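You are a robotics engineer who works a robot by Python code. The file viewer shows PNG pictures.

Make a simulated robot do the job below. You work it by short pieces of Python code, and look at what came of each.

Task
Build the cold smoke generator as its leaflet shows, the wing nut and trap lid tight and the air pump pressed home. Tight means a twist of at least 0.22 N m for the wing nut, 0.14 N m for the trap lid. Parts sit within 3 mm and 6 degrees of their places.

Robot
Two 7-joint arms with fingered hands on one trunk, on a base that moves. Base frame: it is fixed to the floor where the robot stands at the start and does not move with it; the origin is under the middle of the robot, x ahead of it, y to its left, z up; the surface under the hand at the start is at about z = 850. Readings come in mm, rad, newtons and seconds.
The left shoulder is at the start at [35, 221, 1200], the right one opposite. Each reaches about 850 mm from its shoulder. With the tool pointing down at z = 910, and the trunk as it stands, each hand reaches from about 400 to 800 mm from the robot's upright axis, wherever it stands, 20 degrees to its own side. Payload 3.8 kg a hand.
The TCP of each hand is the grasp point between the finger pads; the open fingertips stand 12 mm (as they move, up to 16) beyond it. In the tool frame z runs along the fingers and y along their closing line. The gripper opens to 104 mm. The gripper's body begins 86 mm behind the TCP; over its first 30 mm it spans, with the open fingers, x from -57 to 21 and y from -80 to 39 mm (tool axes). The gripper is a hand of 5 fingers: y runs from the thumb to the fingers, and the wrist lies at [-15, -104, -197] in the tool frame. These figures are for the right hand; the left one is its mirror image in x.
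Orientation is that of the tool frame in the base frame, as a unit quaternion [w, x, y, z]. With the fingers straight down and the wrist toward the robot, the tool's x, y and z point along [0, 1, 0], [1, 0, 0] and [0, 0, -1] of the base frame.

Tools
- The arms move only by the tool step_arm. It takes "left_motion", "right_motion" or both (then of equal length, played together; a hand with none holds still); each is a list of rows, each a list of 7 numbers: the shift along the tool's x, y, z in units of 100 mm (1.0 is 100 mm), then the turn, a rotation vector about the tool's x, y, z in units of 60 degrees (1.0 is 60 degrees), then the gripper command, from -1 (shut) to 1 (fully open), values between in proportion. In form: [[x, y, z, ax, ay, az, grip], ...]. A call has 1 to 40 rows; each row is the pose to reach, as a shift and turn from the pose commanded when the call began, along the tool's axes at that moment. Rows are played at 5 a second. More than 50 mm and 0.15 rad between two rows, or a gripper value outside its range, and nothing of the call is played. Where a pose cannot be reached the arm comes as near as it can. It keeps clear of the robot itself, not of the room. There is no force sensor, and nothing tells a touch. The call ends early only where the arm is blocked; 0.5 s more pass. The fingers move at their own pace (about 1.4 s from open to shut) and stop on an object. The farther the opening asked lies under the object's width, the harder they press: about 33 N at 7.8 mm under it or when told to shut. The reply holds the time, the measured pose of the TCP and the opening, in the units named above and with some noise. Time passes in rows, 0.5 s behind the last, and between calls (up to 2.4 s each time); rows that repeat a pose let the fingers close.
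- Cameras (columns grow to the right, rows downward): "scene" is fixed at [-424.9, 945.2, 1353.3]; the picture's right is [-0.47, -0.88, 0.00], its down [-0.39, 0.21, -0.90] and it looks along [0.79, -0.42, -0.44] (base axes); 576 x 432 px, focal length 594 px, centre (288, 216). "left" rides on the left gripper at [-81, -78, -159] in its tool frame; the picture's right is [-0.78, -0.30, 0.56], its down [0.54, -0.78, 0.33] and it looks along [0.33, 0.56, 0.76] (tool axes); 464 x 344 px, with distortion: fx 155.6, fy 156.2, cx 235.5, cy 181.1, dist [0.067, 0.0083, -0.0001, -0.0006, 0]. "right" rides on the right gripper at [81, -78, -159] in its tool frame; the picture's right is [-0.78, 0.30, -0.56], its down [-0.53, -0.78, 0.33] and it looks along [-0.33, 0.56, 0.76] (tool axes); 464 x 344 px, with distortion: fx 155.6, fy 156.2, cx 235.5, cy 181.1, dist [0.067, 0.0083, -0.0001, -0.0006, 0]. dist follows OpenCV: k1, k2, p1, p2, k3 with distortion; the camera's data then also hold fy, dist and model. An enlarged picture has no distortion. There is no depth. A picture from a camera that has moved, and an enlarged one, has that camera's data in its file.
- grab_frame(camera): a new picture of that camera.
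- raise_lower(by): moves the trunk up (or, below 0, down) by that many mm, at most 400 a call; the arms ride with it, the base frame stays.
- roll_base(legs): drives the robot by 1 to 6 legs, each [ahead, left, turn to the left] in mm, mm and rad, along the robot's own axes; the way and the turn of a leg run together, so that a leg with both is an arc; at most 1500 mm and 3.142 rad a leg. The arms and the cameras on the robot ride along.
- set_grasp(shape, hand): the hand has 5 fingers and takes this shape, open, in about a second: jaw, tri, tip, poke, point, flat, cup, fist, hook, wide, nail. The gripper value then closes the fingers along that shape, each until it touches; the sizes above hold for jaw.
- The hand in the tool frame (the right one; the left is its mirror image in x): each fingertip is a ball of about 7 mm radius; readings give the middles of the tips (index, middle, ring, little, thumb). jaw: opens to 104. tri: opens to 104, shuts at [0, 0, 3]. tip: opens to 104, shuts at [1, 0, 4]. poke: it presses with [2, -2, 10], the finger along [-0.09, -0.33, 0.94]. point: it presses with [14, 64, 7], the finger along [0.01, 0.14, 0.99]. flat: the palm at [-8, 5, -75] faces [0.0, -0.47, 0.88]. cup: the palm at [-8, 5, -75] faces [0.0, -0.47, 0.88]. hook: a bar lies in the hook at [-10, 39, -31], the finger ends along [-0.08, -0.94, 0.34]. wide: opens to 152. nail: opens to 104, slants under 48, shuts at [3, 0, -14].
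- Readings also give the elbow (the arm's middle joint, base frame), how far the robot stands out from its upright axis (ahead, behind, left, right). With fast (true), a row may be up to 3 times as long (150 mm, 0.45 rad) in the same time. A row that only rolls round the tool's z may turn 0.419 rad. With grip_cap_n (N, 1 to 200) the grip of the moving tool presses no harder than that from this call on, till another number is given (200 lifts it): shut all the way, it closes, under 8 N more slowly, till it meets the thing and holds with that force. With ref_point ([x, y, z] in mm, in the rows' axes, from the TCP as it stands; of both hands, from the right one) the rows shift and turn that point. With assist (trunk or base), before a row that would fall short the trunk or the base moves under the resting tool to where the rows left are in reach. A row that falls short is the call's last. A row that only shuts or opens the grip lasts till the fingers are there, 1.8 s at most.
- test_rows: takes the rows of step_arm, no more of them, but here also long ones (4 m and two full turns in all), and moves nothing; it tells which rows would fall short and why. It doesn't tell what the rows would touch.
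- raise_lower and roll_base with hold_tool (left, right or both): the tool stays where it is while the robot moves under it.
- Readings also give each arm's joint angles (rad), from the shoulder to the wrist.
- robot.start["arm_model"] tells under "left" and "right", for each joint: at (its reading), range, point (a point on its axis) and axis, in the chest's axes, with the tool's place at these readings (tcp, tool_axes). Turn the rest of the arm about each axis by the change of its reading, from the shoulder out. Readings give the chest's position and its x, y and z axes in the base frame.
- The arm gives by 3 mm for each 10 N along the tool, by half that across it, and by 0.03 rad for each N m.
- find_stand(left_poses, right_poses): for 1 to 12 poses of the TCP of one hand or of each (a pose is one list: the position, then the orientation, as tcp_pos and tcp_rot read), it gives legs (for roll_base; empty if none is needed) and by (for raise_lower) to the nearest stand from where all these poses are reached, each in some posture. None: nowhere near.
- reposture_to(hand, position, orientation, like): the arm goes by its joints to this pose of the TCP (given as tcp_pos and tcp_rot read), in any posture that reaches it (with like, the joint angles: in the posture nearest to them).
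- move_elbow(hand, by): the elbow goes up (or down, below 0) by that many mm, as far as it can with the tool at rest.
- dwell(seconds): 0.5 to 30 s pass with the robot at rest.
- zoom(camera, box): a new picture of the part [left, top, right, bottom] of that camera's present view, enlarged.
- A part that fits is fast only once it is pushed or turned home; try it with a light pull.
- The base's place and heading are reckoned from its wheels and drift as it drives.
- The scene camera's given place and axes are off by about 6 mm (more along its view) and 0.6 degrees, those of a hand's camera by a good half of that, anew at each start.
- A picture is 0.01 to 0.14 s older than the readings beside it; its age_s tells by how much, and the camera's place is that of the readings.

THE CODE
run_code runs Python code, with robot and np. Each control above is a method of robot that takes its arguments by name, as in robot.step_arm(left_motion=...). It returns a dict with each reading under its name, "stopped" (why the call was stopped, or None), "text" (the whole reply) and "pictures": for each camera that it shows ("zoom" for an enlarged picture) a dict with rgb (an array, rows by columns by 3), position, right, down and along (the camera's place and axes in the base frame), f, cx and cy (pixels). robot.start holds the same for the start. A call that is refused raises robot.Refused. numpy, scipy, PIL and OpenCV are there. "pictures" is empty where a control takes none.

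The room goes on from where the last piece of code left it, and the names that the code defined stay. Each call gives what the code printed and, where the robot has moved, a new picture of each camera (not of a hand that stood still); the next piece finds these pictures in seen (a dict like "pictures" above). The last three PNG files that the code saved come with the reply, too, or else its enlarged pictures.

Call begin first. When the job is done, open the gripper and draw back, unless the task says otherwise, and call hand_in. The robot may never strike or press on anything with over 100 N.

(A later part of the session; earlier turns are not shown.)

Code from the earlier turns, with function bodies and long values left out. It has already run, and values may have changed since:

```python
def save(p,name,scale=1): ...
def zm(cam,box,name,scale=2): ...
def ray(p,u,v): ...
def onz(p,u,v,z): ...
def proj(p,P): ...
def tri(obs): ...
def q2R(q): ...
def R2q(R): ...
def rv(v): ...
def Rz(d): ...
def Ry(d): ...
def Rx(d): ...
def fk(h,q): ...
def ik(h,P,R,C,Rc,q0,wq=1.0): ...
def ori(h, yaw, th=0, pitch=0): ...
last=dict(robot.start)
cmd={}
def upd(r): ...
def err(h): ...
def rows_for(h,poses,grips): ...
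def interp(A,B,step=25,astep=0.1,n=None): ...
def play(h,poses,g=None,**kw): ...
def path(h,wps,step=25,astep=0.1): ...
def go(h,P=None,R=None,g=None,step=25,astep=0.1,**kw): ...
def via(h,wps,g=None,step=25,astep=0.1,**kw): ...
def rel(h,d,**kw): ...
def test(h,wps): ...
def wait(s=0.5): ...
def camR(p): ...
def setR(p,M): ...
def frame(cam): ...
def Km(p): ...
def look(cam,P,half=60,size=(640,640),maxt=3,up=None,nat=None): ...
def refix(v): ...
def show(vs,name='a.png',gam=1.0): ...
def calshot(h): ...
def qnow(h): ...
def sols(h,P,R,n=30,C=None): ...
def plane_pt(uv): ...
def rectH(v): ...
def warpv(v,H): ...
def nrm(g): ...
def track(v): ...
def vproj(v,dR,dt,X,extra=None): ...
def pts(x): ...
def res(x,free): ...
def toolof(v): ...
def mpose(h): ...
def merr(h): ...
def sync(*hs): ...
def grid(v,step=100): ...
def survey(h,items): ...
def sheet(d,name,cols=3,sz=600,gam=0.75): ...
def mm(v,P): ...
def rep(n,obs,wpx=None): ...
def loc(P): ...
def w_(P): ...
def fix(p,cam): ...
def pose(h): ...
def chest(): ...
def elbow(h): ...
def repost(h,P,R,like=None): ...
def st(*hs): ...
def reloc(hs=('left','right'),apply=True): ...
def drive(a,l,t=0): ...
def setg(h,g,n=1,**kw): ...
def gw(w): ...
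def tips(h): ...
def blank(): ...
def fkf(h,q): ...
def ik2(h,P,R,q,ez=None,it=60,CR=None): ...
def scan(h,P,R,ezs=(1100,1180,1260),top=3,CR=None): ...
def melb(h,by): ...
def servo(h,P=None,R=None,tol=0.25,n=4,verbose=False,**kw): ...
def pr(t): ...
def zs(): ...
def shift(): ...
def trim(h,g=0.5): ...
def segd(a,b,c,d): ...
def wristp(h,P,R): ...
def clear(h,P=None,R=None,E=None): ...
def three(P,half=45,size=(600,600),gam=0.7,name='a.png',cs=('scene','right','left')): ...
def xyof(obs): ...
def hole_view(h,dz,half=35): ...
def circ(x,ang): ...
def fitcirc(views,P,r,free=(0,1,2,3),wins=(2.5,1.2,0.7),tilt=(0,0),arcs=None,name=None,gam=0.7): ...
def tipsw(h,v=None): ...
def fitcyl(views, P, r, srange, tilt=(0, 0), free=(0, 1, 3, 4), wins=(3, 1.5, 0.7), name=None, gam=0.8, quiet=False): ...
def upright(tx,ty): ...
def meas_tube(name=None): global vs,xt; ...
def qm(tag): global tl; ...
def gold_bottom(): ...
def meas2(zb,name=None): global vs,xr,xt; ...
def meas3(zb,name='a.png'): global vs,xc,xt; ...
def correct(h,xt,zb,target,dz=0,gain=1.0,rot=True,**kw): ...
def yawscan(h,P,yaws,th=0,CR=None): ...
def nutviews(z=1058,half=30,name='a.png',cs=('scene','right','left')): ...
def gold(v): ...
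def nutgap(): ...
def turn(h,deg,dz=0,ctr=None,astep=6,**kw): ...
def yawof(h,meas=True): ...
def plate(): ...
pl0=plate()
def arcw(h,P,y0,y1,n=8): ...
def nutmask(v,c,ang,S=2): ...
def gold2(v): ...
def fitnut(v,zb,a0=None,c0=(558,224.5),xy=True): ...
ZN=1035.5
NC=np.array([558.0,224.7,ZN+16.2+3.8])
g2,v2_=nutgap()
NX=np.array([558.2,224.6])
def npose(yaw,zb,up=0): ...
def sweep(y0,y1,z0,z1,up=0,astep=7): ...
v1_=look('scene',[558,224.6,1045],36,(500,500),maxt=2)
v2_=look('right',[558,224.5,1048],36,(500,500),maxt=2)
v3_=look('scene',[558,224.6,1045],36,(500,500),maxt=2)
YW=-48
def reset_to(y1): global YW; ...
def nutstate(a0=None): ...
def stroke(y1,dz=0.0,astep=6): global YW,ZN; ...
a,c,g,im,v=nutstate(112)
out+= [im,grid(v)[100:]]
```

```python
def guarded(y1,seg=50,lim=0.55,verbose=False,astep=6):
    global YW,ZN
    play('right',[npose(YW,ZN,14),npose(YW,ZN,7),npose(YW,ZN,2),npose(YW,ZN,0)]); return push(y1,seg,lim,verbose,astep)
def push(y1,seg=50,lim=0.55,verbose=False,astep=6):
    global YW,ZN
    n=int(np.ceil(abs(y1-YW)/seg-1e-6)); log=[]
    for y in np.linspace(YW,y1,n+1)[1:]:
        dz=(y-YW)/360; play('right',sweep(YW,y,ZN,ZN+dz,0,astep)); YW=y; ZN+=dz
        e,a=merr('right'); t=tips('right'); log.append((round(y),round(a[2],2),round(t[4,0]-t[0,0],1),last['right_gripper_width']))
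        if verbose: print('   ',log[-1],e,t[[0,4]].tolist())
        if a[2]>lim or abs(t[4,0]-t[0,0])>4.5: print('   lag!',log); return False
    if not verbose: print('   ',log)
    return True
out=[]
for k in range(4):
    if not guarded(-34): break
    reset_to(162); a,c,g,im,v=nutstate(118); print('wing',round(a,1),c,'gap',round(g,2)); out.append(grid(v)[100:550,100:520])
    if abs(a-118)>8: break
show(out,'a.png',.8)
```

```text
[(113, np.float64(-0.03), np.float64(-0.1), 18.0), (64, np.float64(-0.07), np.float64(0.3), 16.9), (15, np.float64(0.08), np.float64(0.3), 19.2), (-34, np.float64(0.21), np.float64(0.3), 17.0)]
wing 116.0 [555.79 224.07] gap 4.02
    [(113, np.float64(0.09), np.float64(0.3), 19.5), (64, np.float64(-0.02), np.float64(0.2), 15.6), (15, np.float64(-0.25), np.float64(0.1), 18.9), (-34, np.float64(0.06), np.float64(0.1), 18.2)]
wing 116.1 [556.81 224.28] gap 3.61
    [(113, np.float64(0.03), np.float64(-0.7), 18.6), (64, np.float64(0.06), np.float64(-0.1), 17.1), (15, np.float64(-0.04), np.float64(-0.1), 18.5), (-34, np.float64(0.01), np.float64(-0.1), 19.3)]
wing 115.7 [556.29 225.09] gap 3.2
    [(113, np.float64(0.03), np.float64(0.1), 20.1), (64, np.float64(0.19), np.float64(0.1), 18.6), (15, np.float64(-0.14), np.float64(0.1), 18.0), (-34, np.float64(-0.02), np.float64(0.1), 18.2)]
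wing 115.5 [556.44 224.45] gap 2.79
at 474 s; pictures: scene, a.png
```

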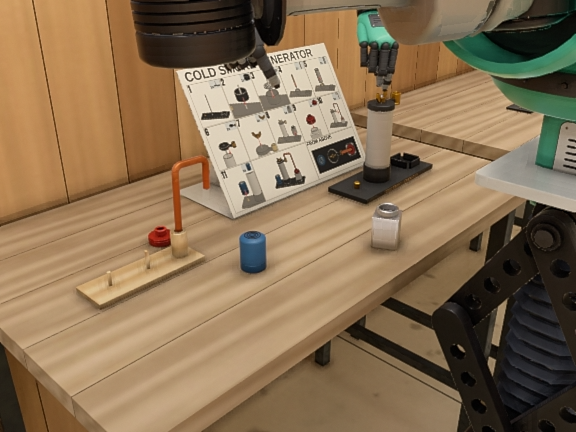

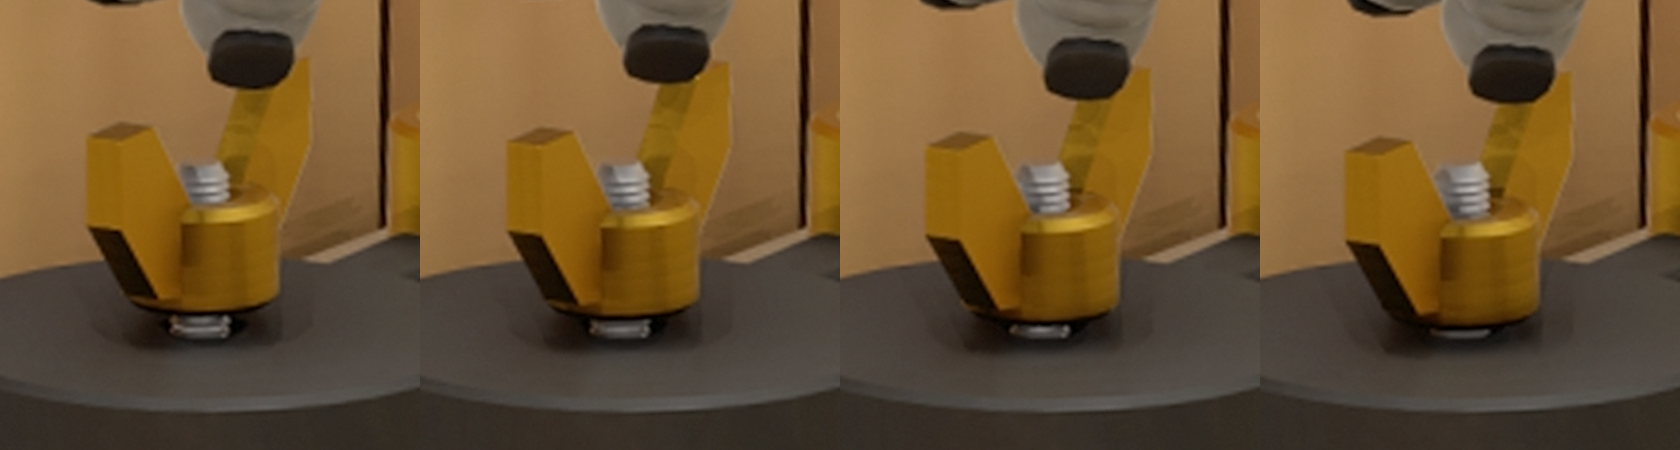

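```python
out=[]
for k in range(2):
    if not guarded(-34,seg=25,lim=0.5): break
    reset_to(162); a,c,g,im,v=nutstate(116); print('wing',round(a,1),c,'gap',round(g,2)); out.append(grid(v)[100:550,100:520])
    if abs(a-116)>6: break
if not out: out=[grid(nutgap()[1])]
show(out,'a.png',.6)
```

```text
[(138, np.float64(0.13), np.float64(-2.5), 17.6), (113, np.float64(0.03), np.float64(0.4), 19.5), (88, np.float64(-0.14), np.float64(-0.7), 18.4), (64, np.float64(-0.16), np.float64(0.0), 16.8), (40, np.float64(-0.06), np.float64(0.0), 20.4), (15, np.float64(-0.22), np.float64(0.0), 18.4), (-10, np.float64(-0.07), np.float64(0.0), 14.8), (-34, np.float64(0.1), np.float64(1.2), 19.2)]
wing 113.1 [555.69 224.02] gap 2.68
    [(138, np.float64(0.15), np.float64(-0.6), 17.1), (113, np.float64(0.02), np.float64(-1.0), 18.1), (88, np.float64(-0.17), np.float64(-0.4), 20.6), (64, np.float64(0.18), np.float64(1.2), 19.7), (40, np.float64(-0.1), np.float64(0.4), 19.1), (15, np.float64(-0.14), np.float64(0.4), 17.4), (-10, np.float64(-0.13), np.float64(0.4), 17.4), (-34, np.float64(0.33), np.float64(0.4), 16.5)]
wing 113.7 [557.11 225.09] gap 3.2
at 512 s; pictures: scene, right, a.png
```

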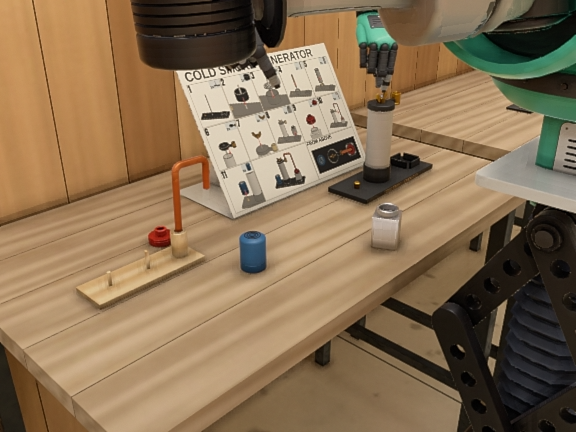

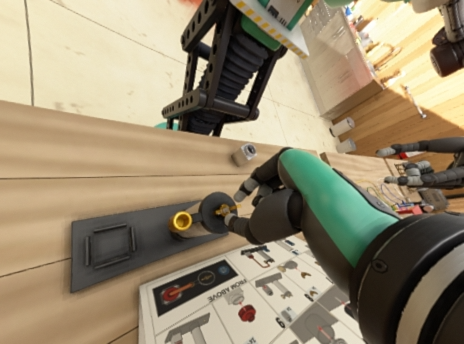

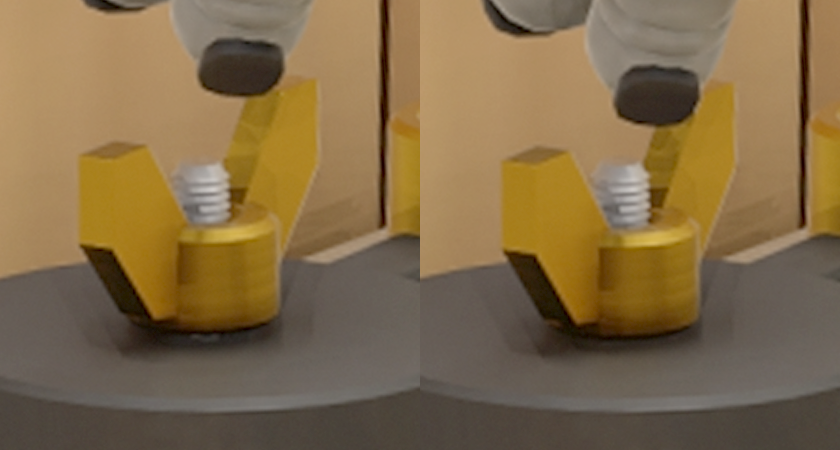

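```python
ok=guarded(-34,seg=10,lim=0.5,verbose=True,astep=4)
v2_=look('right',[558,224.5,1044],36,(500,500),maxt=1); v3_=look('scene',[558,224.6,1043],36,(500,500),maxt=2)
show([grid(v2_),grid(v3_)],'a.png',.7); print(YW,ok)
```

```text
(152, np.float64(-0.07), np.float64(0.4), 16.8) [-0.26 -0.73 -1.39] [[-0.2, 15.8, 4.2], [0.2, -17.1, 3.0]]
    (142, np.float64(-0.08), np.float64(-1.4), 20.2) [-0.09 -0.29 -0.01] [[1.6, 15.6, 4.0], [0.2, -17.1, 3.0]]
    (133, np.float64(0.0), np.float64(-0.3), 18.1) [-0.05  0.36 -0.7 ] [[0.5, 16.0, 3.2], [0.2, -17.1, 3.0]]
    (123, np.float64(0.04), np.float64(-0.3), 18.7) [-0.27 -0.3  -0.44] [[0.5, 16.0, 3.2], [0.2, -17.1, 3.0]]
    (113, np.float64(0.42), np.float64(-0.3), 18.7) [-0.25  0.55 -0.81] [[0.5, 16.0, 3.2], [0.2, -17.1, 3.0]]
    (103, np.float64(0.24), np.float64(0.1), 19.3) [ 0.39  0.56 -1.19] [[0.5, 16.0, 3.2], [0.6, -17.4, 1.1]]
    (93, np.float64(0.22), np.float64(-0.2), 16.4) [-0.81 -0.45 -0.18] [[-0.3, 15.9, 2.8], [-0.5, -17.5, 4.2]]
    (84, np.float64(0.3), np.float64(-0.4), 18.9) [ 0.13  0.73 -1.56] [[0.1, 16.2, 4.3], [-0.3, -17.0, 2.4]]
    (74, np.float64(-0.06), np.float64(-0.4), 19.4) [-0.57 -0.08 -0.88] [[0.1, 16.2, 4.3], [-0.3, -17.0, 2.4]]
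    (64, np.float64(0.05), np.float64(-0.4), 17.8) [ 0.   -0.1  -0.85] [[0.1, 16.2, 4.3], [-0.3, -17.0, 2.4]]
    (54, np.float64(0.16), np.float64(-0.4), 18.4) [0.2  0.1  0.09] [[0.1, 16.2, 4.3], [-0.3, -17.0, 2.4]]
    (44, np.float64(-0.04), np.float64(-0.4), 17.8) [ 0.58 -0.72  0.39] [[0.1, 16.2, 4.3], [-0.3, -17.0, 2.4]]
    (35, np.float64(0.19), np.float64(-0.3), 19.8) [-1.24 -0.11 -1.49] [[0.0, 16.0, 2.9], [-0.3, -17.0, 2.4]]
    (25, np.float64(0.27), np.float64(0.4), 15.4) [ 0.   -0.22 -0.24] [[-0.7, 16.1, 3.4], [-0.3, -17.0, 2.4]]
    (15, np.float64(0.09), np.float64(0.4), 16.6) [0.53 0.15 0.29] [[-0.7, 16.1, 3.4], [-0.3, -17.0, 2.4]]
    (5, np.float64(0.41), np.float64(0.4), 16.7) [ 0.65  0.16 -0.76] [[-0.7, 16.1, 3.4], [-0.3, -17.0, 2.4]]
    (-5, np.float64(0.29), np.float64(0.4), 17.0) [-0.51 -0.77 -0.2 ] [[-0.7, 16.1, 3.4], [-0.3, -17.0, 2.4]]
    (-14, np.float64(0.51), np.float64(0.4), 18.4) [-0.33  1.11  0.1 ] [[-0.7, 16.1, 3.4], [-0.3, -17.0, 2.4]]
   lag! [(152, np.float64(-0.07), np.float64(0.4), 16.8), (142, np.float64(-0.08), np.float64(-1.4), 20.2), (133, np.float64(0.0), np.float64(-0.3), 18.1), (123, np.float64(0.04), np.float64(-0.3), 18.7), (113, np.float64(0.42), np.float64(-0.3), 18.7), (103, np.float64(0.24), np.float64(0.1), 19.3), (93, np.float64(0.22), np.float64(-0.2), 16.4), (84, np.float64(0.3), np.float64(-0.4), 18.9), (74, np.float64(-0.06), np.float64(-0.4), 19.4), (64, np.float64(0.05), np.float64(-0.4), 17.8), (54, np.float64(0.16), np.float64(-0.4), 18.4), (44, np.float64(-0.04), np.float64(-0.4), 17.8), (35, np.float64(0.19), np.float64(-0.3), 19.8), (25, np.float64(0.27), np.float64(0.4), 15.4), (15, np.float64(0.09), np.float64(0.4), 16.6), (5, np.float64(0.41), np.float64(0.4), 16.7), (-5, np.float64(0.29), np.float64(0.4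), 17.0), (-14, np.float64(0.51), np.float64(0.4), 18.4)]
-14.400000000000006 False
at 531 s; pictures: scene, right, a.png
```

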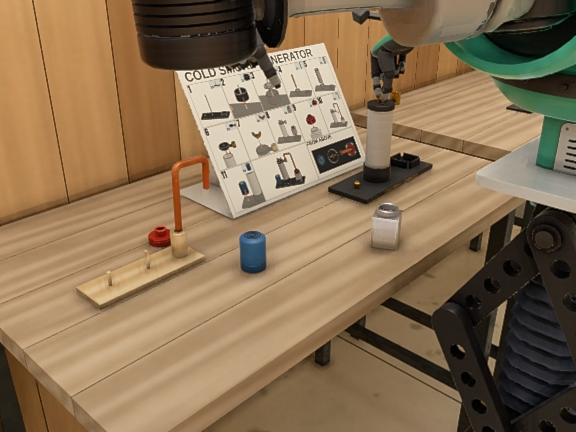

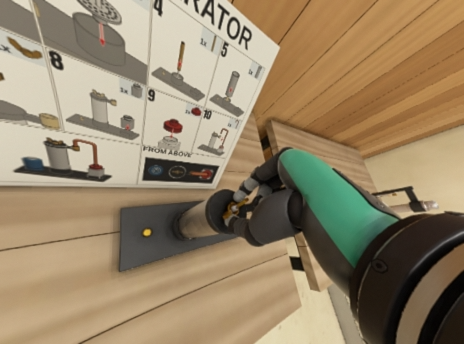

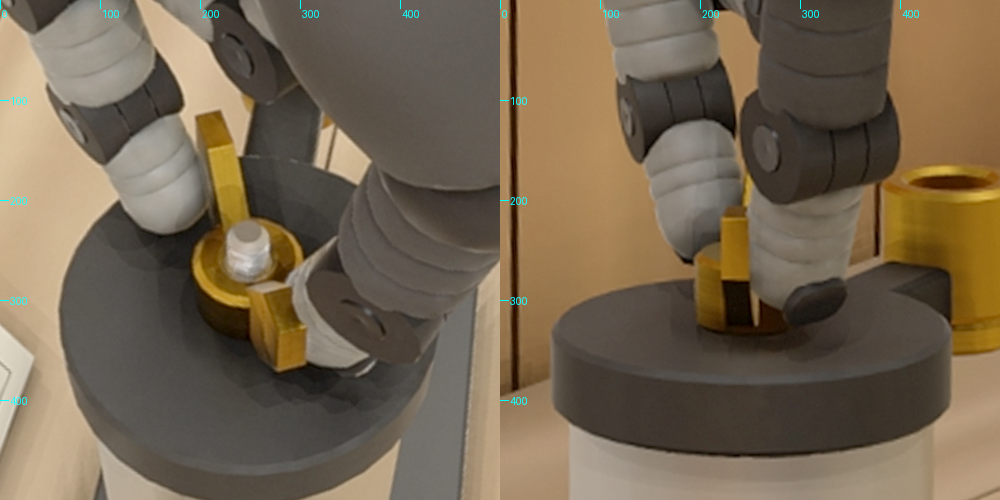

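```python
def rel_angle():
    v=look('right',[558,224.5,1044],32,(500,500),maxt=1); a,c,im=fitnut(v,max(ZN,1031.6),YW-28); R=toolof(v)[1]; y=np.degrees(np.arctan2(R[1,1],R[0,1])); return a,(y-a+90)%180-90,im
def fine(y1,step=6,lim=0.9,rmin=19):
    global YW,ZN
    ims=[]
    while YW>y1+1e-6:
        y=max(y1,YW-step); play('right',sweep(YW,y,ZN,ZN,0,3)); YW=y
        e,a=merr('right'); t=tips('right'); w,r,im=rel_angle(); ims.append(im)
        print('yaw %.0f lag %.2f wing %.1f rel %.1f'%(y,a[2],w,r),last['right_gripper_width'],t[[0,4]].tolist(),e)
        if a[2]>lim or r<rmin: break
    return ims
ims=fine(-44); show(ims[-3:],'a.png',.8); print(ZN)
```

```text
yaw -20 lag 0.08 wing -50.3 rel 30.0 20.5 [[-0.7, 16.1, 3.4], [-0.3, -17.0, 2.4]] [-0.23 -0.94 -0.37]
yaw -26 lag 0.34 wing -55.6 rel 29.5 15.9 [[0.7, 16.6, 4.8], [-0.3, -17.0, 2.4]] [-1.    0.75 -0.95]
yaw -32 lag 0.28 wing -62.0 rel 29.9 17.7 [[-0.2, 16.5, 4.3], [-0.3, -17.0, 2.4]] [-1.25  1.45  0.67]
yaw -38 lag 0.50 wing -68.0 rel 30.1 16.6 [[-0.2, 16.5, 4.3], [-0.3, -17.0, 2.4]] [-1.99  0.61 -0.44]
yaw -44 lag 0.32 wing -73.2 rel 29.5 18.9 [[-0.2, 16.5, 4.3], [-0.3, -17.0, 2.4]] [-0.48  1.29  0.54]
1031.2433333333333
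at 534 s; pictures: scene, right, a.png
```

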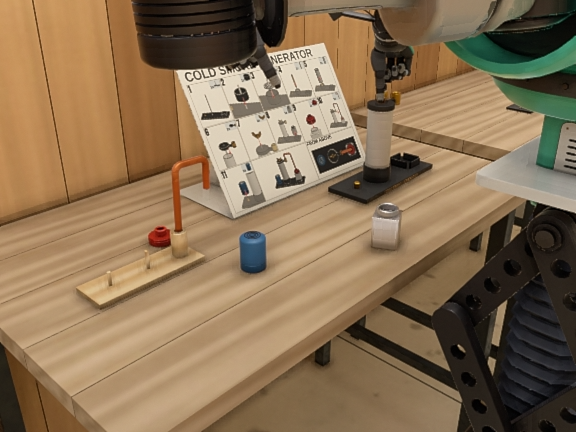

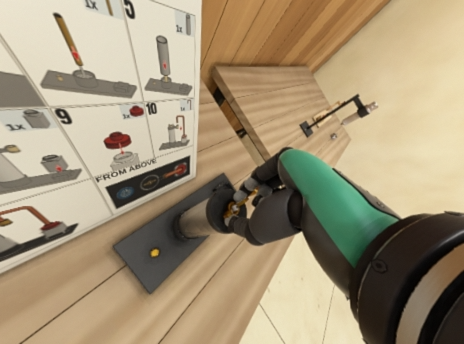

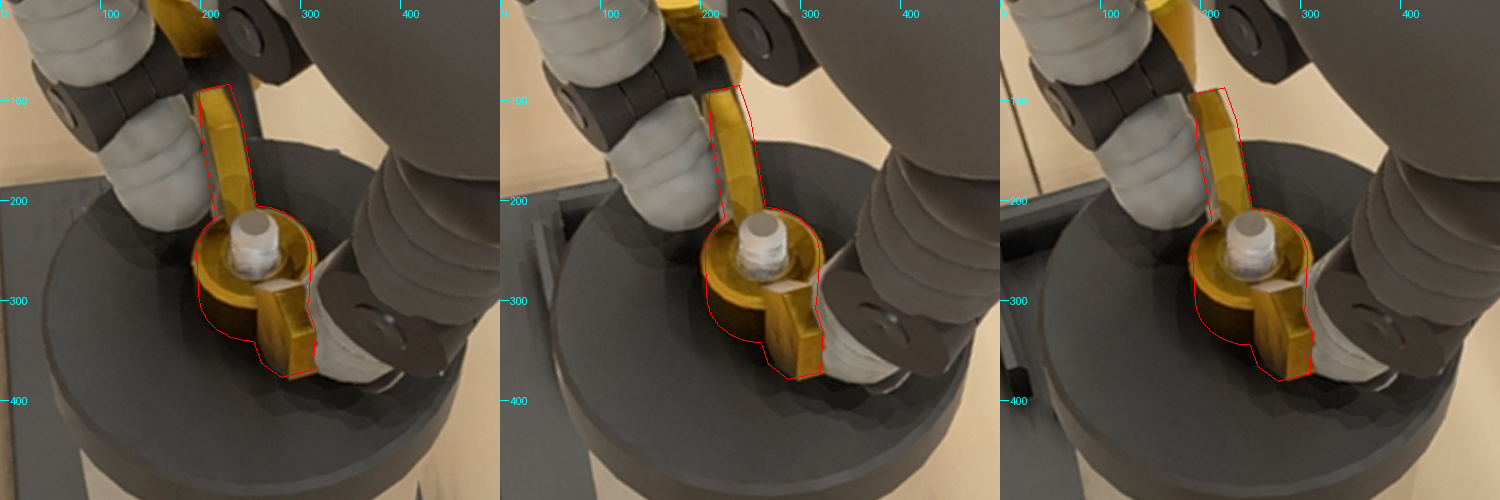

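```python
ZN=1031.6
reset_to(152); a,c,g,im,v=nutstate(107); print('wing',a); show(grid(v),'b.png',.6)
assert abs(a-107)<6
play('right',[npose(YW,ZN,14),npose(YW,ZN,7),npose(YW,ZN,2),npose(YW,ZN,0)])
ims=fine(-40,step=8,lim=0.8,rmin=25.5); show(ims[-3:],'a.png',.8)
```

```text
wing 109.99252486191773
yaw 144 lag 0.29 wing 109.3 rel 35.0 19.9 [[-0.2, 16.5, 4.3], [-0.3, -17.0, 2.4]] [ 0.21 -0.83  0.1 ]
yaw 136 lag -0.03 wing 108.3 rel 27.7 18.4 [[-0.2, 16.5, 4.3], [-1.0, -17.9, 2.8]] [-1.66 -0.07  0.53]
yaw 128 lag 0.41 wing 101.8 rel 26.6 17.7 [[-0.2, 16.5, 4.3], [-1.4, -17.6, 3.2]] [-1.69 -1.32 -0.07]
yaw 120 lag 0.19 wing 93.5 rel 26.7 18.6 [[-0.2, 16.5, 4.3], [0.3, -17.8, 2.8]] [ 0.17 -2.02 -0.17]
yaw 112 lag 0.36 wing 85.5 rel 26.9 17.7 [[-0.2, 16.5, 4.3], [-1.3, -16.8, 2.9]] [-0.42  0.36  0.7 ]
yaw 104 lag 0.32 wing 77.4 rel 27.0 16.7 [[-0.2, 16.5, 4.3], [0.5, -17.0, 2.8]] [-0.74 -0.39  0.08]
yaw 96 lag 0.25 wing 68.7 rel 27.6 19.5 [[-0.2, 16.5, 4.3], [0.5, -17.0, 2.8]] [-1.79 -1.24 -1.  ]
yaw 88 lag 0.37 wing 61.0 rel 27.4 17.6 [[-0.2, 16.5, 4.3], [0.5, -17.0, 2.8]] [-0.04 -1.76 -0.55]
yaw 80 lag 0.59 wing 53.3 rel 27.3 17.8 [[-0.2, 16.5, 4.3], [0.5, -17.0, 2.8]] [-0.7  -0.61  0.68]
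yaw 72 lag 0.42 wing 45.1 rel 27.3 15.4 [[0.1, 16.1, 4.6], [0.5, -17.0, 2.8]] [-0.1  -0.25 -0.6 ]
yaw 64 lag 0.44 wing 37.8 rel 26.7 20.4 [[0.3, 16.4, 3.6], [-1.2, -17.1, 2.3]] [-0.3  -0.93 -0.68]
yaw 56 lag 0.47 wing 29.3 rel 27.1 16.0 [[0.3, 16.4, 3.6], [0.6, -16.9, 3.3]] [-0.84 -0.31  0.32]
yaw 48 lag 0.55 wing 21.7 rel 26.9 18.2 [[0.3, 16.4, 3.6], [0.6, -16.9, 3.3]] [-1.2  -0.67 -1.05]
yaw 40 lag 0.40 wing 13.5 rel 26.9 19.2 [[0.3, 16.4, 3.6], [-1.2, -17.1, 3.7]] [-1.39 -0.74 -0.99]
yaw 32 lag 0.63 wing 5.5 rel 27.1 16.8 [[0.3, 16.4, 3.6], [-0.1, -16.8, 2.1]] [-1.1  -0.12 -0.4 ]
yaw 24 lag 0.55 wing -1.5 rel 26.1 17.8 [[0.3, 16.4, 3.6], [-1.0, -17.2, 2.1]] [-0.93 -0.39  0.14]
yaw 16 lag 0.59 wing -9.7 rel 26.3 17.8 [[0.3, 16.4, 3.6], [-1.0, -17.2, 2.1]] [-0.28  0.67 -0.8 ]
yaw 8 lag 0.64 wing -17.4 rel 26.1 17.8 [[0.3, 16.4, 3.6], [-1.0, -17.2, 2.1]] [-0.14 -0.83 -0.42]
yaw 0 lag 0.77 wing -25.0 rel 25.8 18.3 [[0.3, 16.4, 3.6], [-1.8, -16.7, 3.2]] [-1.4  -0.23 -0.05]
yaw -8 lag 0.62 wing -33.2 rel 25.8 16.6 [[0.3, 16.4, 3.6], [-1.2, -17.6, 2.9]] [-1.09  0.24  0.24]
yaw -16 lag 0.63 wing -41.3 rel 25.9 18.5 [[0.3, 16.4, 3.6], [-1.7, -18.2, 3.3]] [-0.56 -0.25 -0.38]
yaw -24 lag 0.82 wing -49.0 rel 25.8 18.1 [[0.3, 16.4, 3.6], [-0.5, -16.2, 2.4]] [ 0.87 -0.12  0.43]
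at 564 s; pictures: scene, right, b.png, a.png
```

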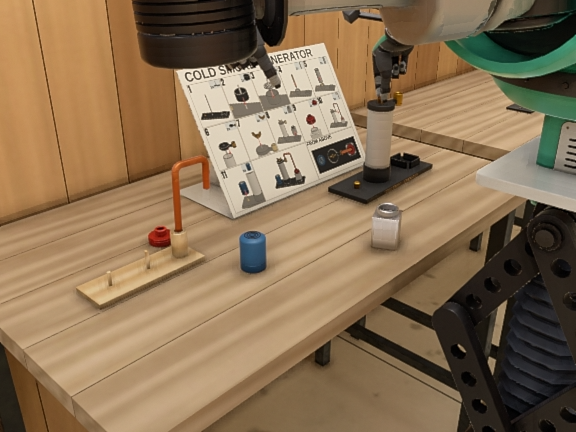

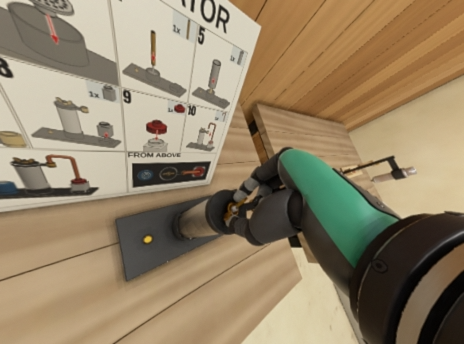

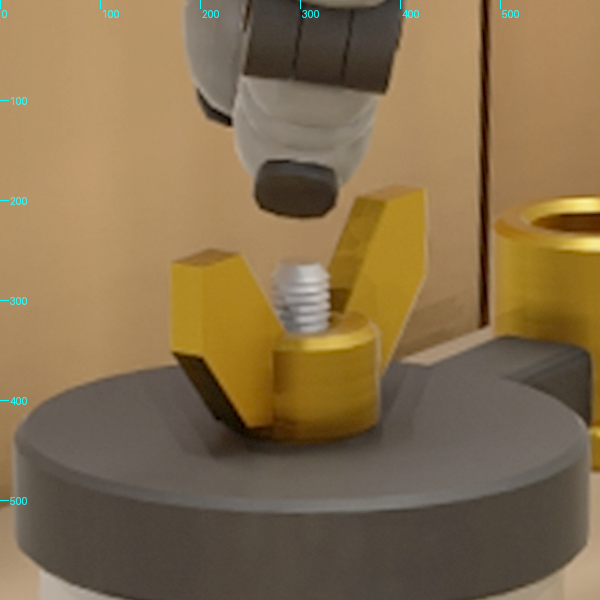

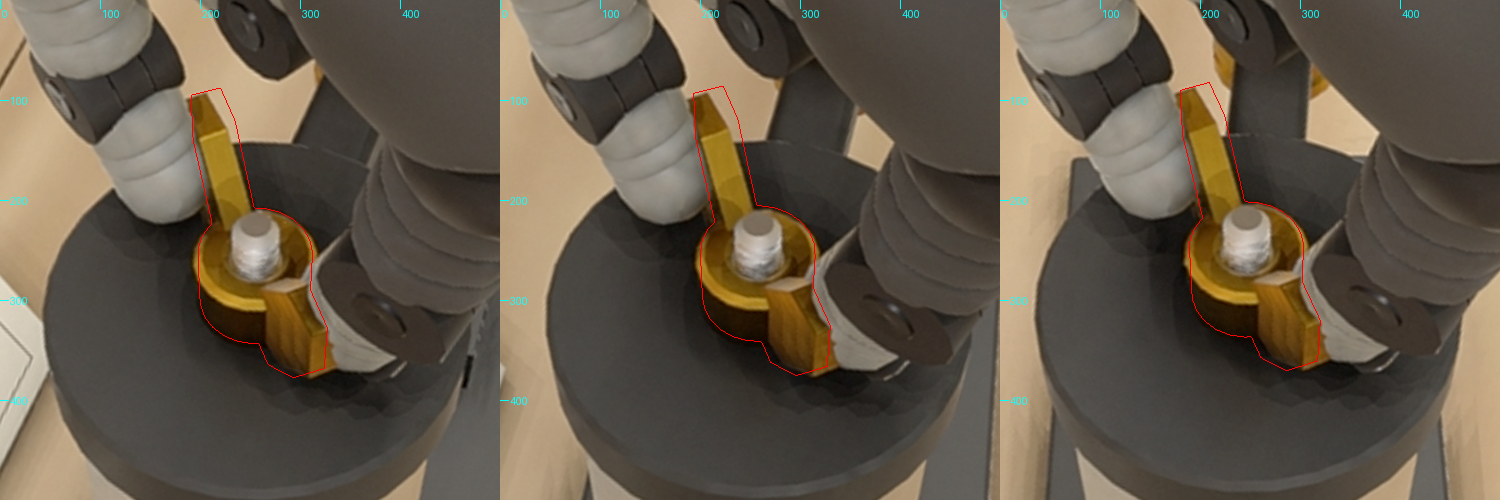

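```python
ims=fine(-40,step=4,lim=1.3,rmin=21)
print('unloaded:')
for y in (-30,-26,-22,-18,-22,-26,-30):
    play('right',sweep(YW,y,ZN,ZN,0,4)); YW=y; e,a=merr('right'); w,r,im=rel_angle(); print(y,'lag %.2f wing %.1f'%(a[2],w),tips('right')[[0,4]].tolist())
pl1=plate(); show([pl0,pl1],'a.png',.7); show(grid(nutgap()[1]),'b.png',.6)
```

```text
yaw -28 lag 0.86 wing -53.4 rel 26.3 15.9 [[0.3, 16.4, 3.6], [-2.1, -17.1, 3.3]] [ 0.29 -0.49  0.77]
yaw -32 lag 0.71 wing -57.5 rel 26.2 15.9 [[0.3, 16.4, 3.6], [-2.1, -17.1, 3.3]] [-0.2  -1.01  0.56]
yaw -36 lag 0.68 wing -60.8 rel 25.5 15.8 [[0.3, 16.4, 3.6], [-2.1, -17.1, 3.3]] [-0.97 -0.33 -0.21]
yaw -40 lag 1.00 wing -62.1 rel 23.1 18.4 [[0.8, 15.9, 3.9], [-2.9, -16.1, 3.1]] [-0.23 -0.45  0.06]
unloaded:
-30 lag 0.66 wing -59.0 [[-0.3, 15.6, 4.6], [1.6, -17.0, 3.1]]
-26 lag 0.13 wing -57.2 [[-0.3, 15.6, 4.6], [1.8, -15.7, 3.4]]
-22 lag 0.04 wing -55.8 [[-0.1, 15.1, 4.0], [3.4, -16.3, 3.1]]
-18 lag -0.16 wing -55.8 [[0.6, 13.8, 2.6], [1.3, -16.4, 2.5]]
-22 lag 0.01 wing -56.0 [[0.5, 16.0, 4.3], [0.9, -15.7, 3.4]]
-26 lag 0.22 wing -56.2 [[0.5, 16.0, 4.3], [-0.5, -15.5, 2.9]]
-30 lag 0.05 wing -57.2 [[0.5, 16.0, 4.3], [-2.4, -16.6, 2.9]]
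Traceback (most recent call last):
  File "code102", line 6, in <module>
    pl1=plate(); show([pl0,pl1],'a.png',.7); show(grid(nutgap()[1]),'b.png',.6)
                                                       ~~~~~~^^
  File "code88", line 5, in nutgap
    v=look('scene',[558,224.6,1045],30,(600,600),maxt=2); m=gold(v)[:,285:315].mean(1)>0.5; m[480:]=False; b=np.where(m)[0].max()
                                                                                                             ~~~~~~~~~~~~~~~~~~^^
ValueError: zero-size array to reduction operation maximum which has no identity
at 572 s; pictures: scene, right, a.png
```

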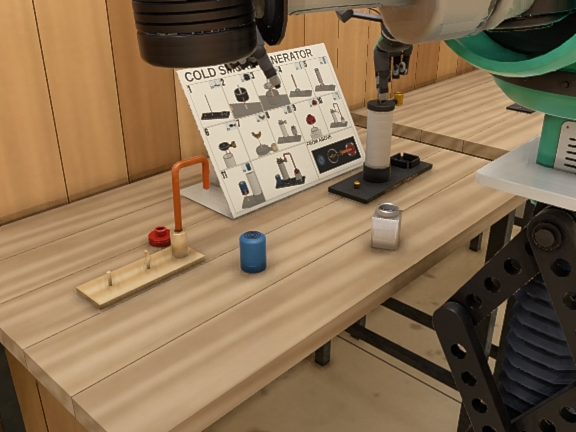

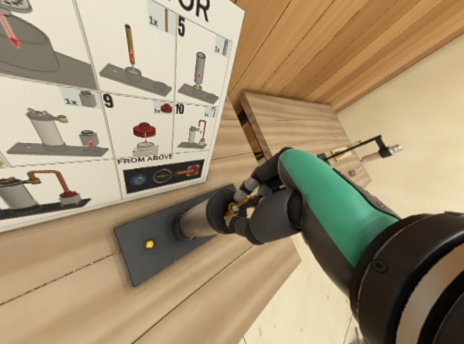

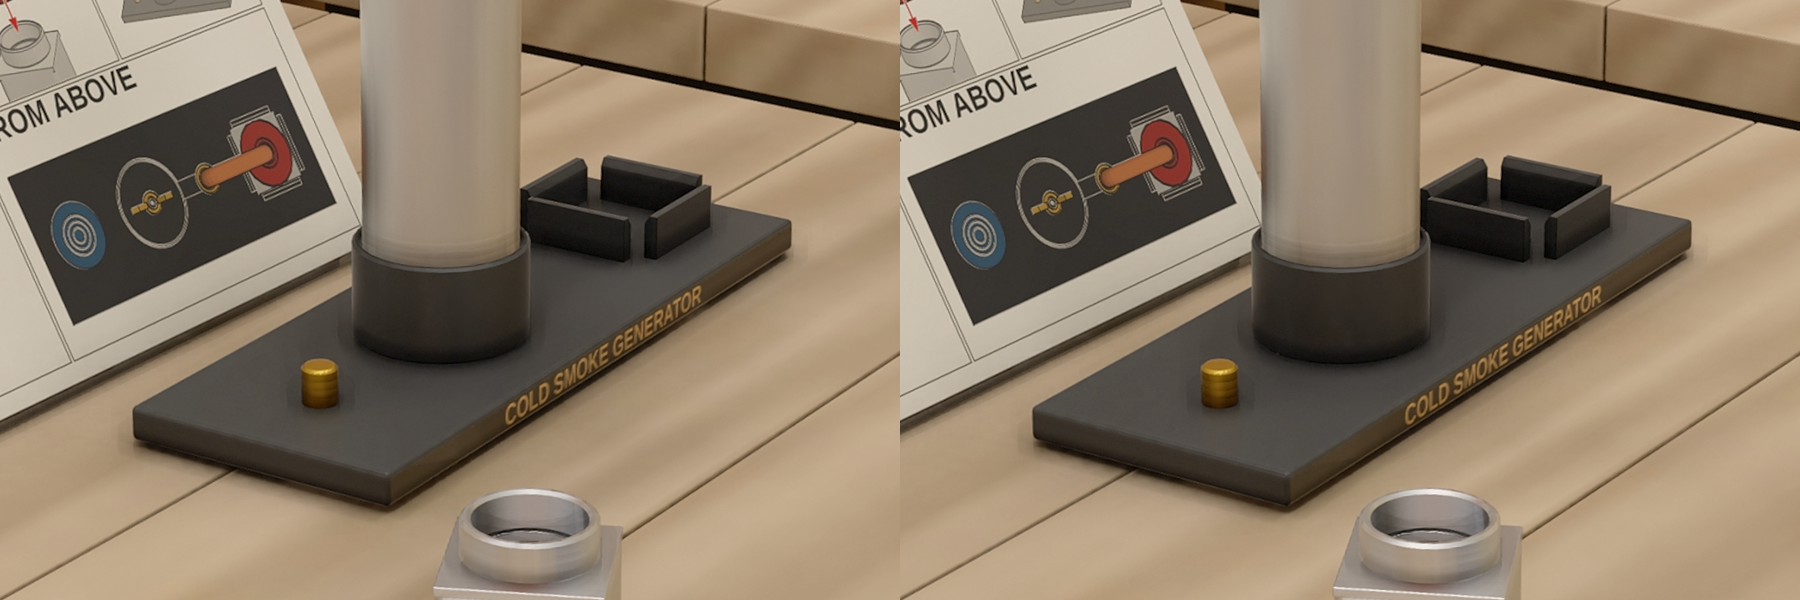

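```python
play('right',sweep(YW,-20,ZN,ZN,0,4)); YW=-20; wait(1)
reset_to(166); a,c,g,im,v=nutstate(122); print('wing',a); show(grid(v),'b.png',.6)
assert abs(a-122)<7
play('right',[npose(YW,ZN,14),npose(YW,ZN,7),npose(YW,ZN,2),npose(YW,ZN,0)])
ims=fine(100,step=4,lim=1.1,rmin=20); show(ims[-3:],'a.png',.8)
```

```text
wing 125.41024477187132
yaw 162 lag 0.25 wing 124.7 rel 37.5 17.4 [[0.5, 16.0, 4.3], [-0.6, -17.3, 3.7]] [ 0.77 -0.21 -0.75]
yaw 158 lag 0.27 wing 124.5 rel 33.8 17.0 [[0.5, 16.0, 4.3], [-0.6, -17.3, 3.7]] [0.12 0.76 0.97]
yaw 154 lag 0.23 wing 124.6 rel 29.6 20.1 [[0.0, 17.0, 3.7], [-0.6, -17.3, 3.7]] [-0.03 -0.18 -0.12]
yaw 150 lag 0.03 wing 123.6 rel 26.4 19.2 [[0.0, 17.0, 3.7], [-1.5, -17.7, 3.7]] [ 0.16 -0.62  0.3 ]
yaw 146 lag 0.58 wing 121.0 rel 25.6 15.9 [[-0.1, 15.6, 5.0], [-1.9, -18.4, 2.5]] [-2.16 -0.33  0.8 ]
yaw 142 lag 0.72 wing 119.6 rel 23.2 17.2 [[0.8, 16.5, 3.7], [-3.2, -18.5, 3.2]] [-2.92 -1.66  1.12]
yaw 138 lag 1.03 wing 117.9 rel 21.1 18.9 [[0.8, 16.5, 3.7], [-3.5, -18.5, 2.9]] [-1.38 -1.46  0.7 ]
yaw 134 lag 1.58 wing 116.3 rel 19.3 19.3 [[0.8, 16.5, 3.7], [-5.2, -17.9, 2.6]] [-2.55 -2.18  0.45]
at 588 s; pictures: scene, right, b.png, a.png
```

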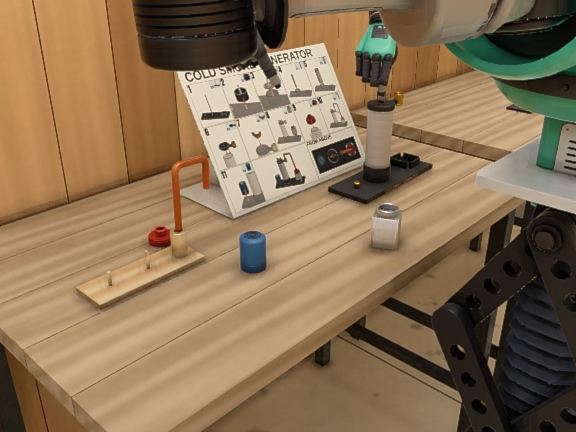

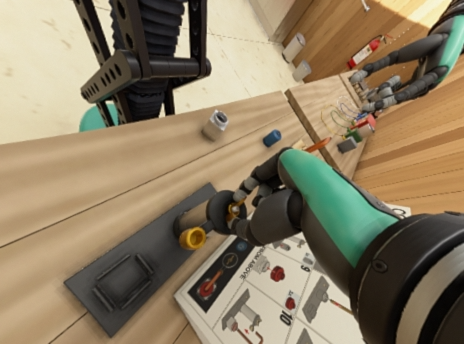

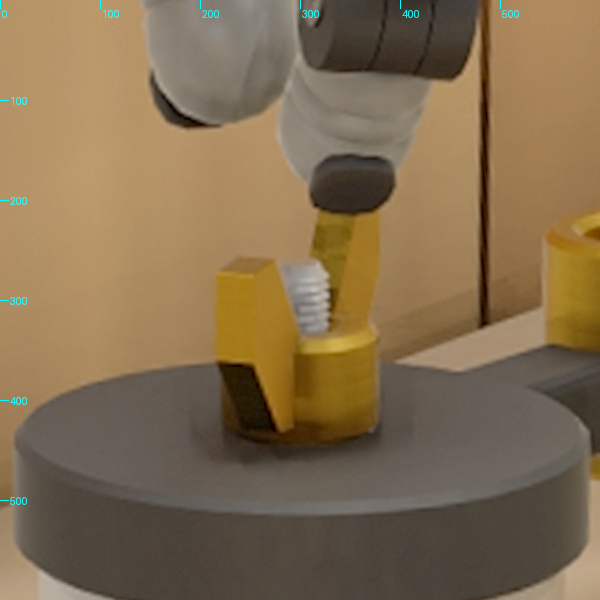

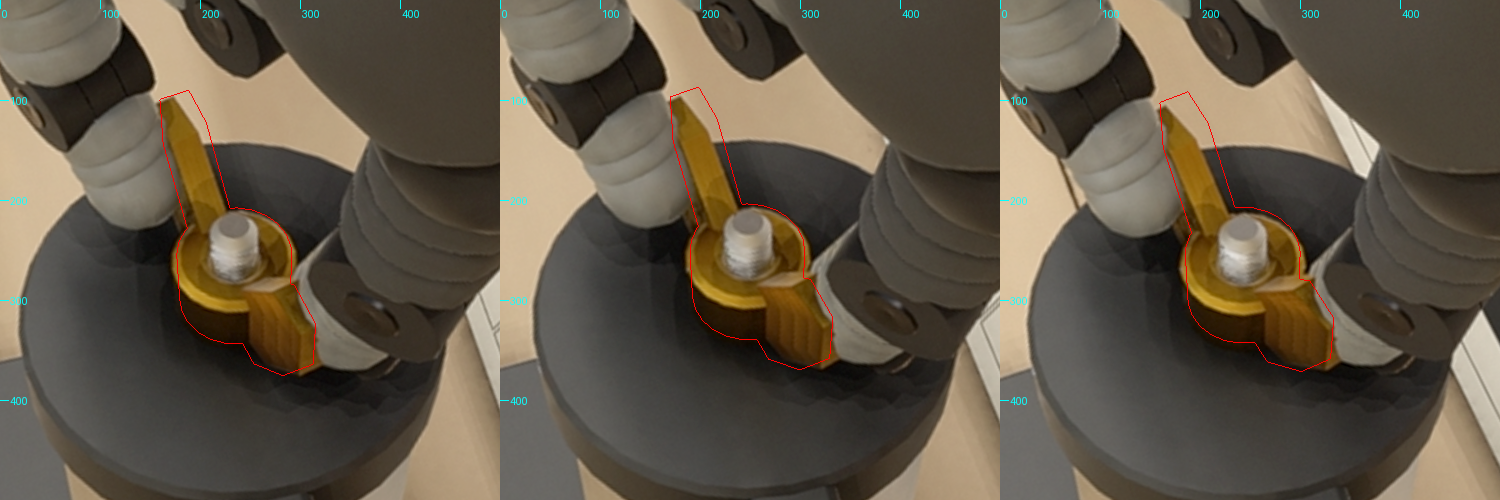

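```python
play('right',sweep(YW,160,ZN,ZN,0,4)); YW=160; wait(1)
play('right',[npose(160,ZN,7),npose(160,ZN,14),npose(160,ZN,25),npose(160,ZN,40)]+sweep(160,60,ZN,ZN,45,8)); YW=60; trim('right',.3)
def lidviews(name='a.png',cs=('scene','right','left')):
    vs=[look(c,[566,200,1038],55,(640,600),maxt=2) for c in cs]; show([grid(v) for v in vs],name,.7); return vs
v1=lidviews(); pl1=plate(); show([pl0,pl1],'b.png',.7)
```

```text
at 594 s; pictures: scene, right, a.png, b.png
```

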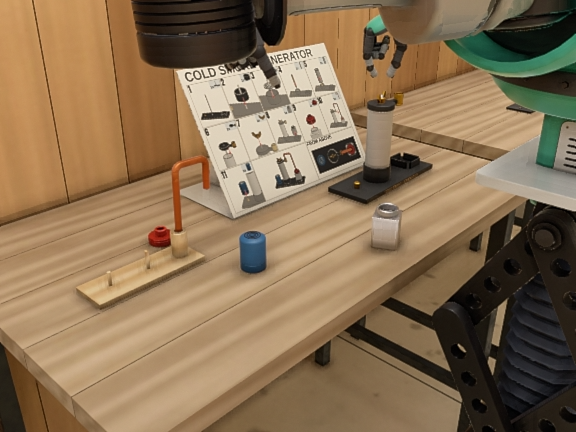

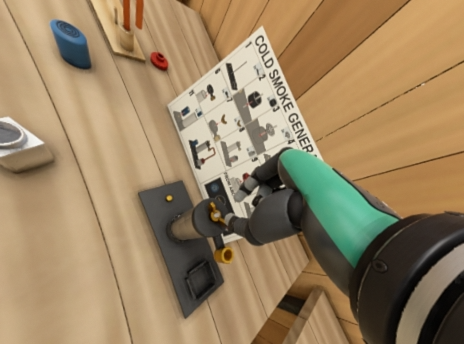

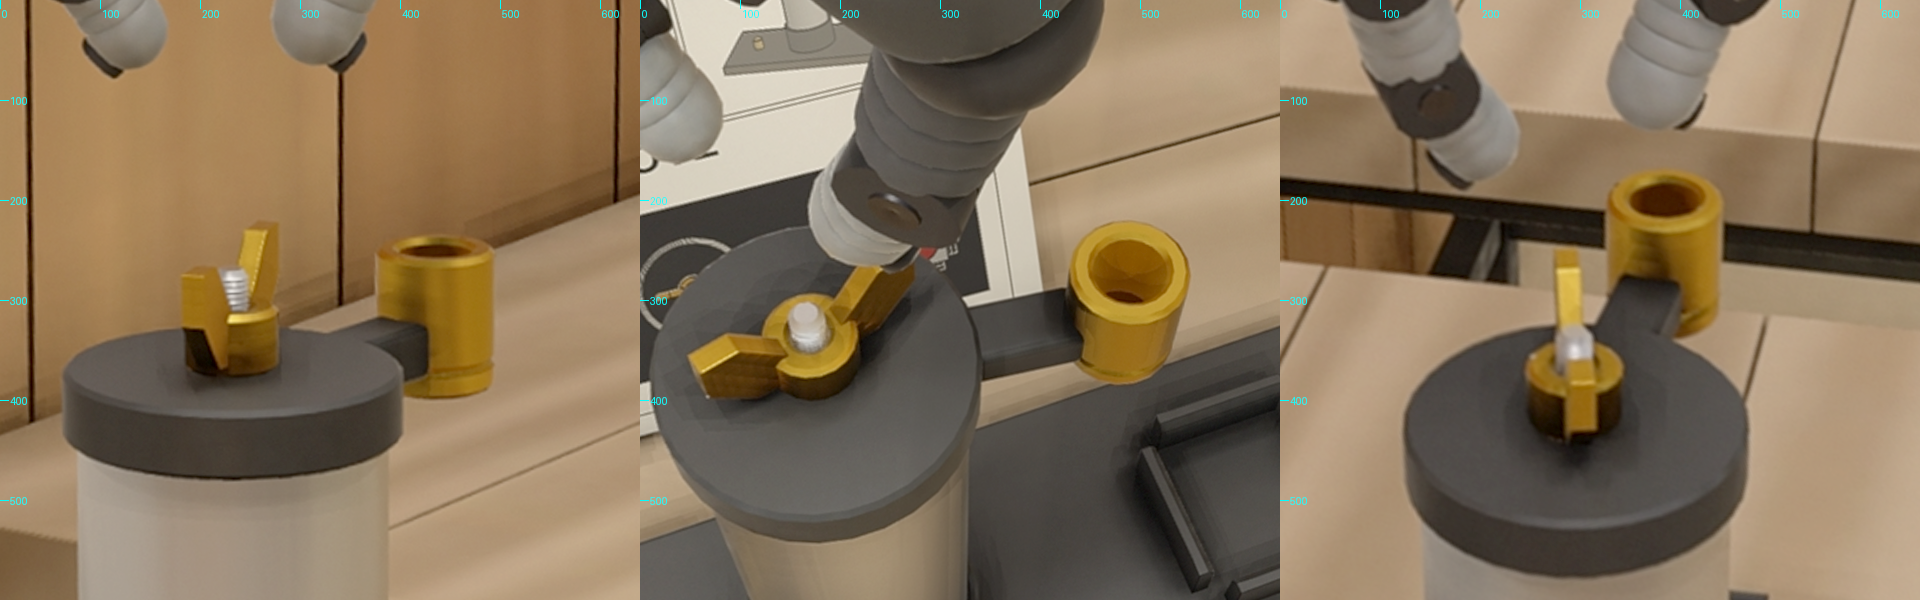

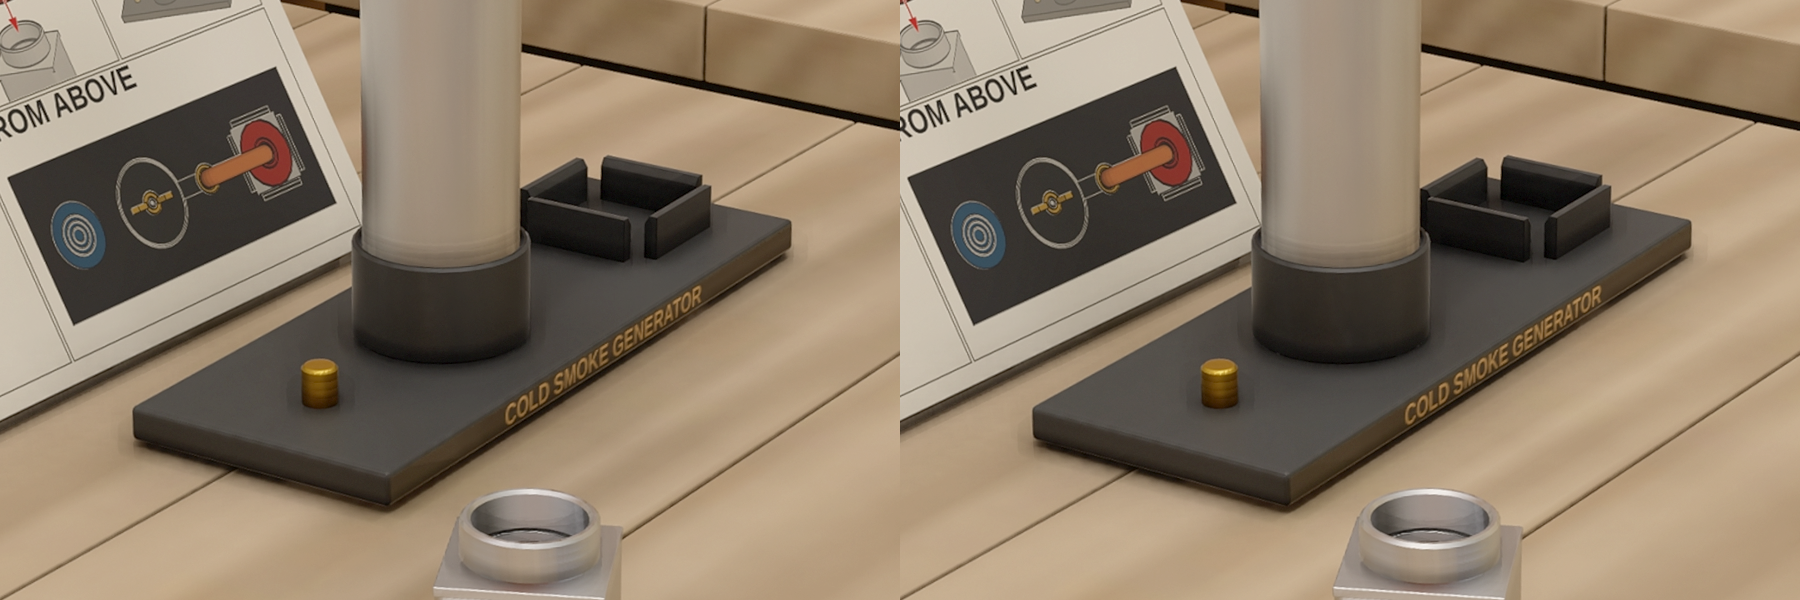

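```python
Hc,e=tri([(v1[0],233,271),(v1[1],166,314),(v1[2],294,333)]); Oc,e2=tri([(v1[0],436,249),(v1[1],490,268),(v1[2],386,197)]); dd=Oc-Hc; print(Hc,e,Oc,e2,'yaw',np.degrees(np.arctan2(dd[1],dd[0])))
def outlet_yaw(name=None):
    v=look('scene',[572,172,1032],32,(640,500),maxt=2); m=gold2(v)[225:275].mean(0)>0.5; xs=np.where(m)[0]
    # right silhouette edge of the socket
    best=min(np.arange(-85,-55,0.05),key=lambda a:abs(proj(v,np.array([558.3+56*np.cos(np.radians(a)),224.3+56*np.sin(np.radians(a)),1032])+10.1*v['right'])[0]-xs.max()))
    if name: show(grid(v),name)
    return best
print(outlet_yaw('a.png'))
```

```text
[ 556.59  224.85 1048.9 ] [0.37, 0.16, 0.38] [ 570.11  171.16 1042.15] [0.5, 0.32, 0.59] yaw -75.87618515279226
-75.10000000000056
at 594 s; pictures: a.png
```

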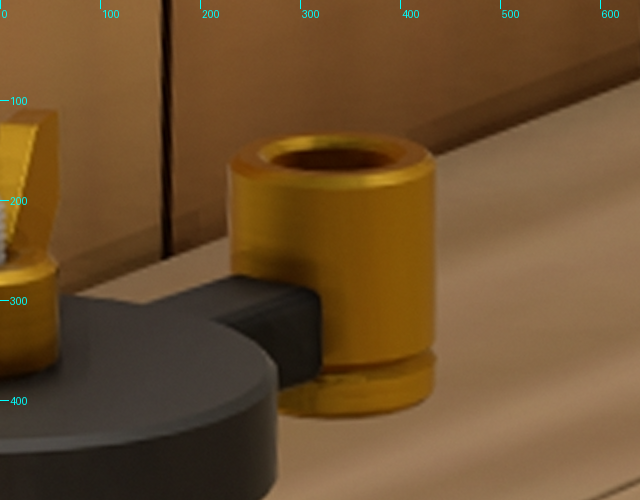

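```python
def drop(y):
    global YW
    play('right',sweep(YW,y,ZN,ZN,24,8)+[npose(y,ZN,14),npose(y,ZN,7),npose(y,ZN,2),npose(y,ZN,0)]); YW=y
def runto(y1,seg=20,astep=5):
    global YW
    n=int(np.ceil(abs(y1-YW)/seg-1e-6))
    for y in np.linspace(YW,y1,n+1)[1:]:
        play('right',sweep(YW,y,ZN,ZN,0,astep)); YW=y; e,a=merr('right')
        try: oy=outlet_yaw()
        except Exception: oy=np.nan
        print('  yaw %.0f lag %.2f outlet %.1f'%(y,a[2],oy),tips('right')[[0,4],0])
        if abs(a[2])>1.5: return False
    return True
def lift(back):
    global YW
    play('right',[npose(YW+back*.5,ZN,0),npose(YW+back,ZN,1),npose(YW+back,ZN,1),npose(YW+back,ZN,7),npose(YW+back,ZN,14),npose(YW+back,ZN,24)]); YW+=back
play('right',[npose(60,ZN,35),npose(60,ZN,24)])
drop(80); ok=runto(160,seg=12,astep=4); lift(-12)
a,c,g,im,v=nutstate(8); print('wing',a); show([im,grid(v)],'a.png',.7)
```

```text
yaw 91 lag -0.14 outlet -75.1 [0.8 1.3]
  yaw 103 lag 0.22 outlet -75.1 [1.3 2.6]
  yaw 114 lag -0.76 outlet -74.7 [0.1 3.7]
  yaw 126 lag -0.38 outlet -74.4 [ 0.4 -0.2]
  yaw 137 lag -0.64 outlet -74.0 [-0.3 -1. ]
  yaw 149 lag -0.31 outlet -73.6 [-0.3 -0.9]
  yaw 160 lag -0.47 outlet -73.3 [-0.3 -0.9]
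wing 5.5600506630841515
at 606 s; pictures: scene, right, a.png
```

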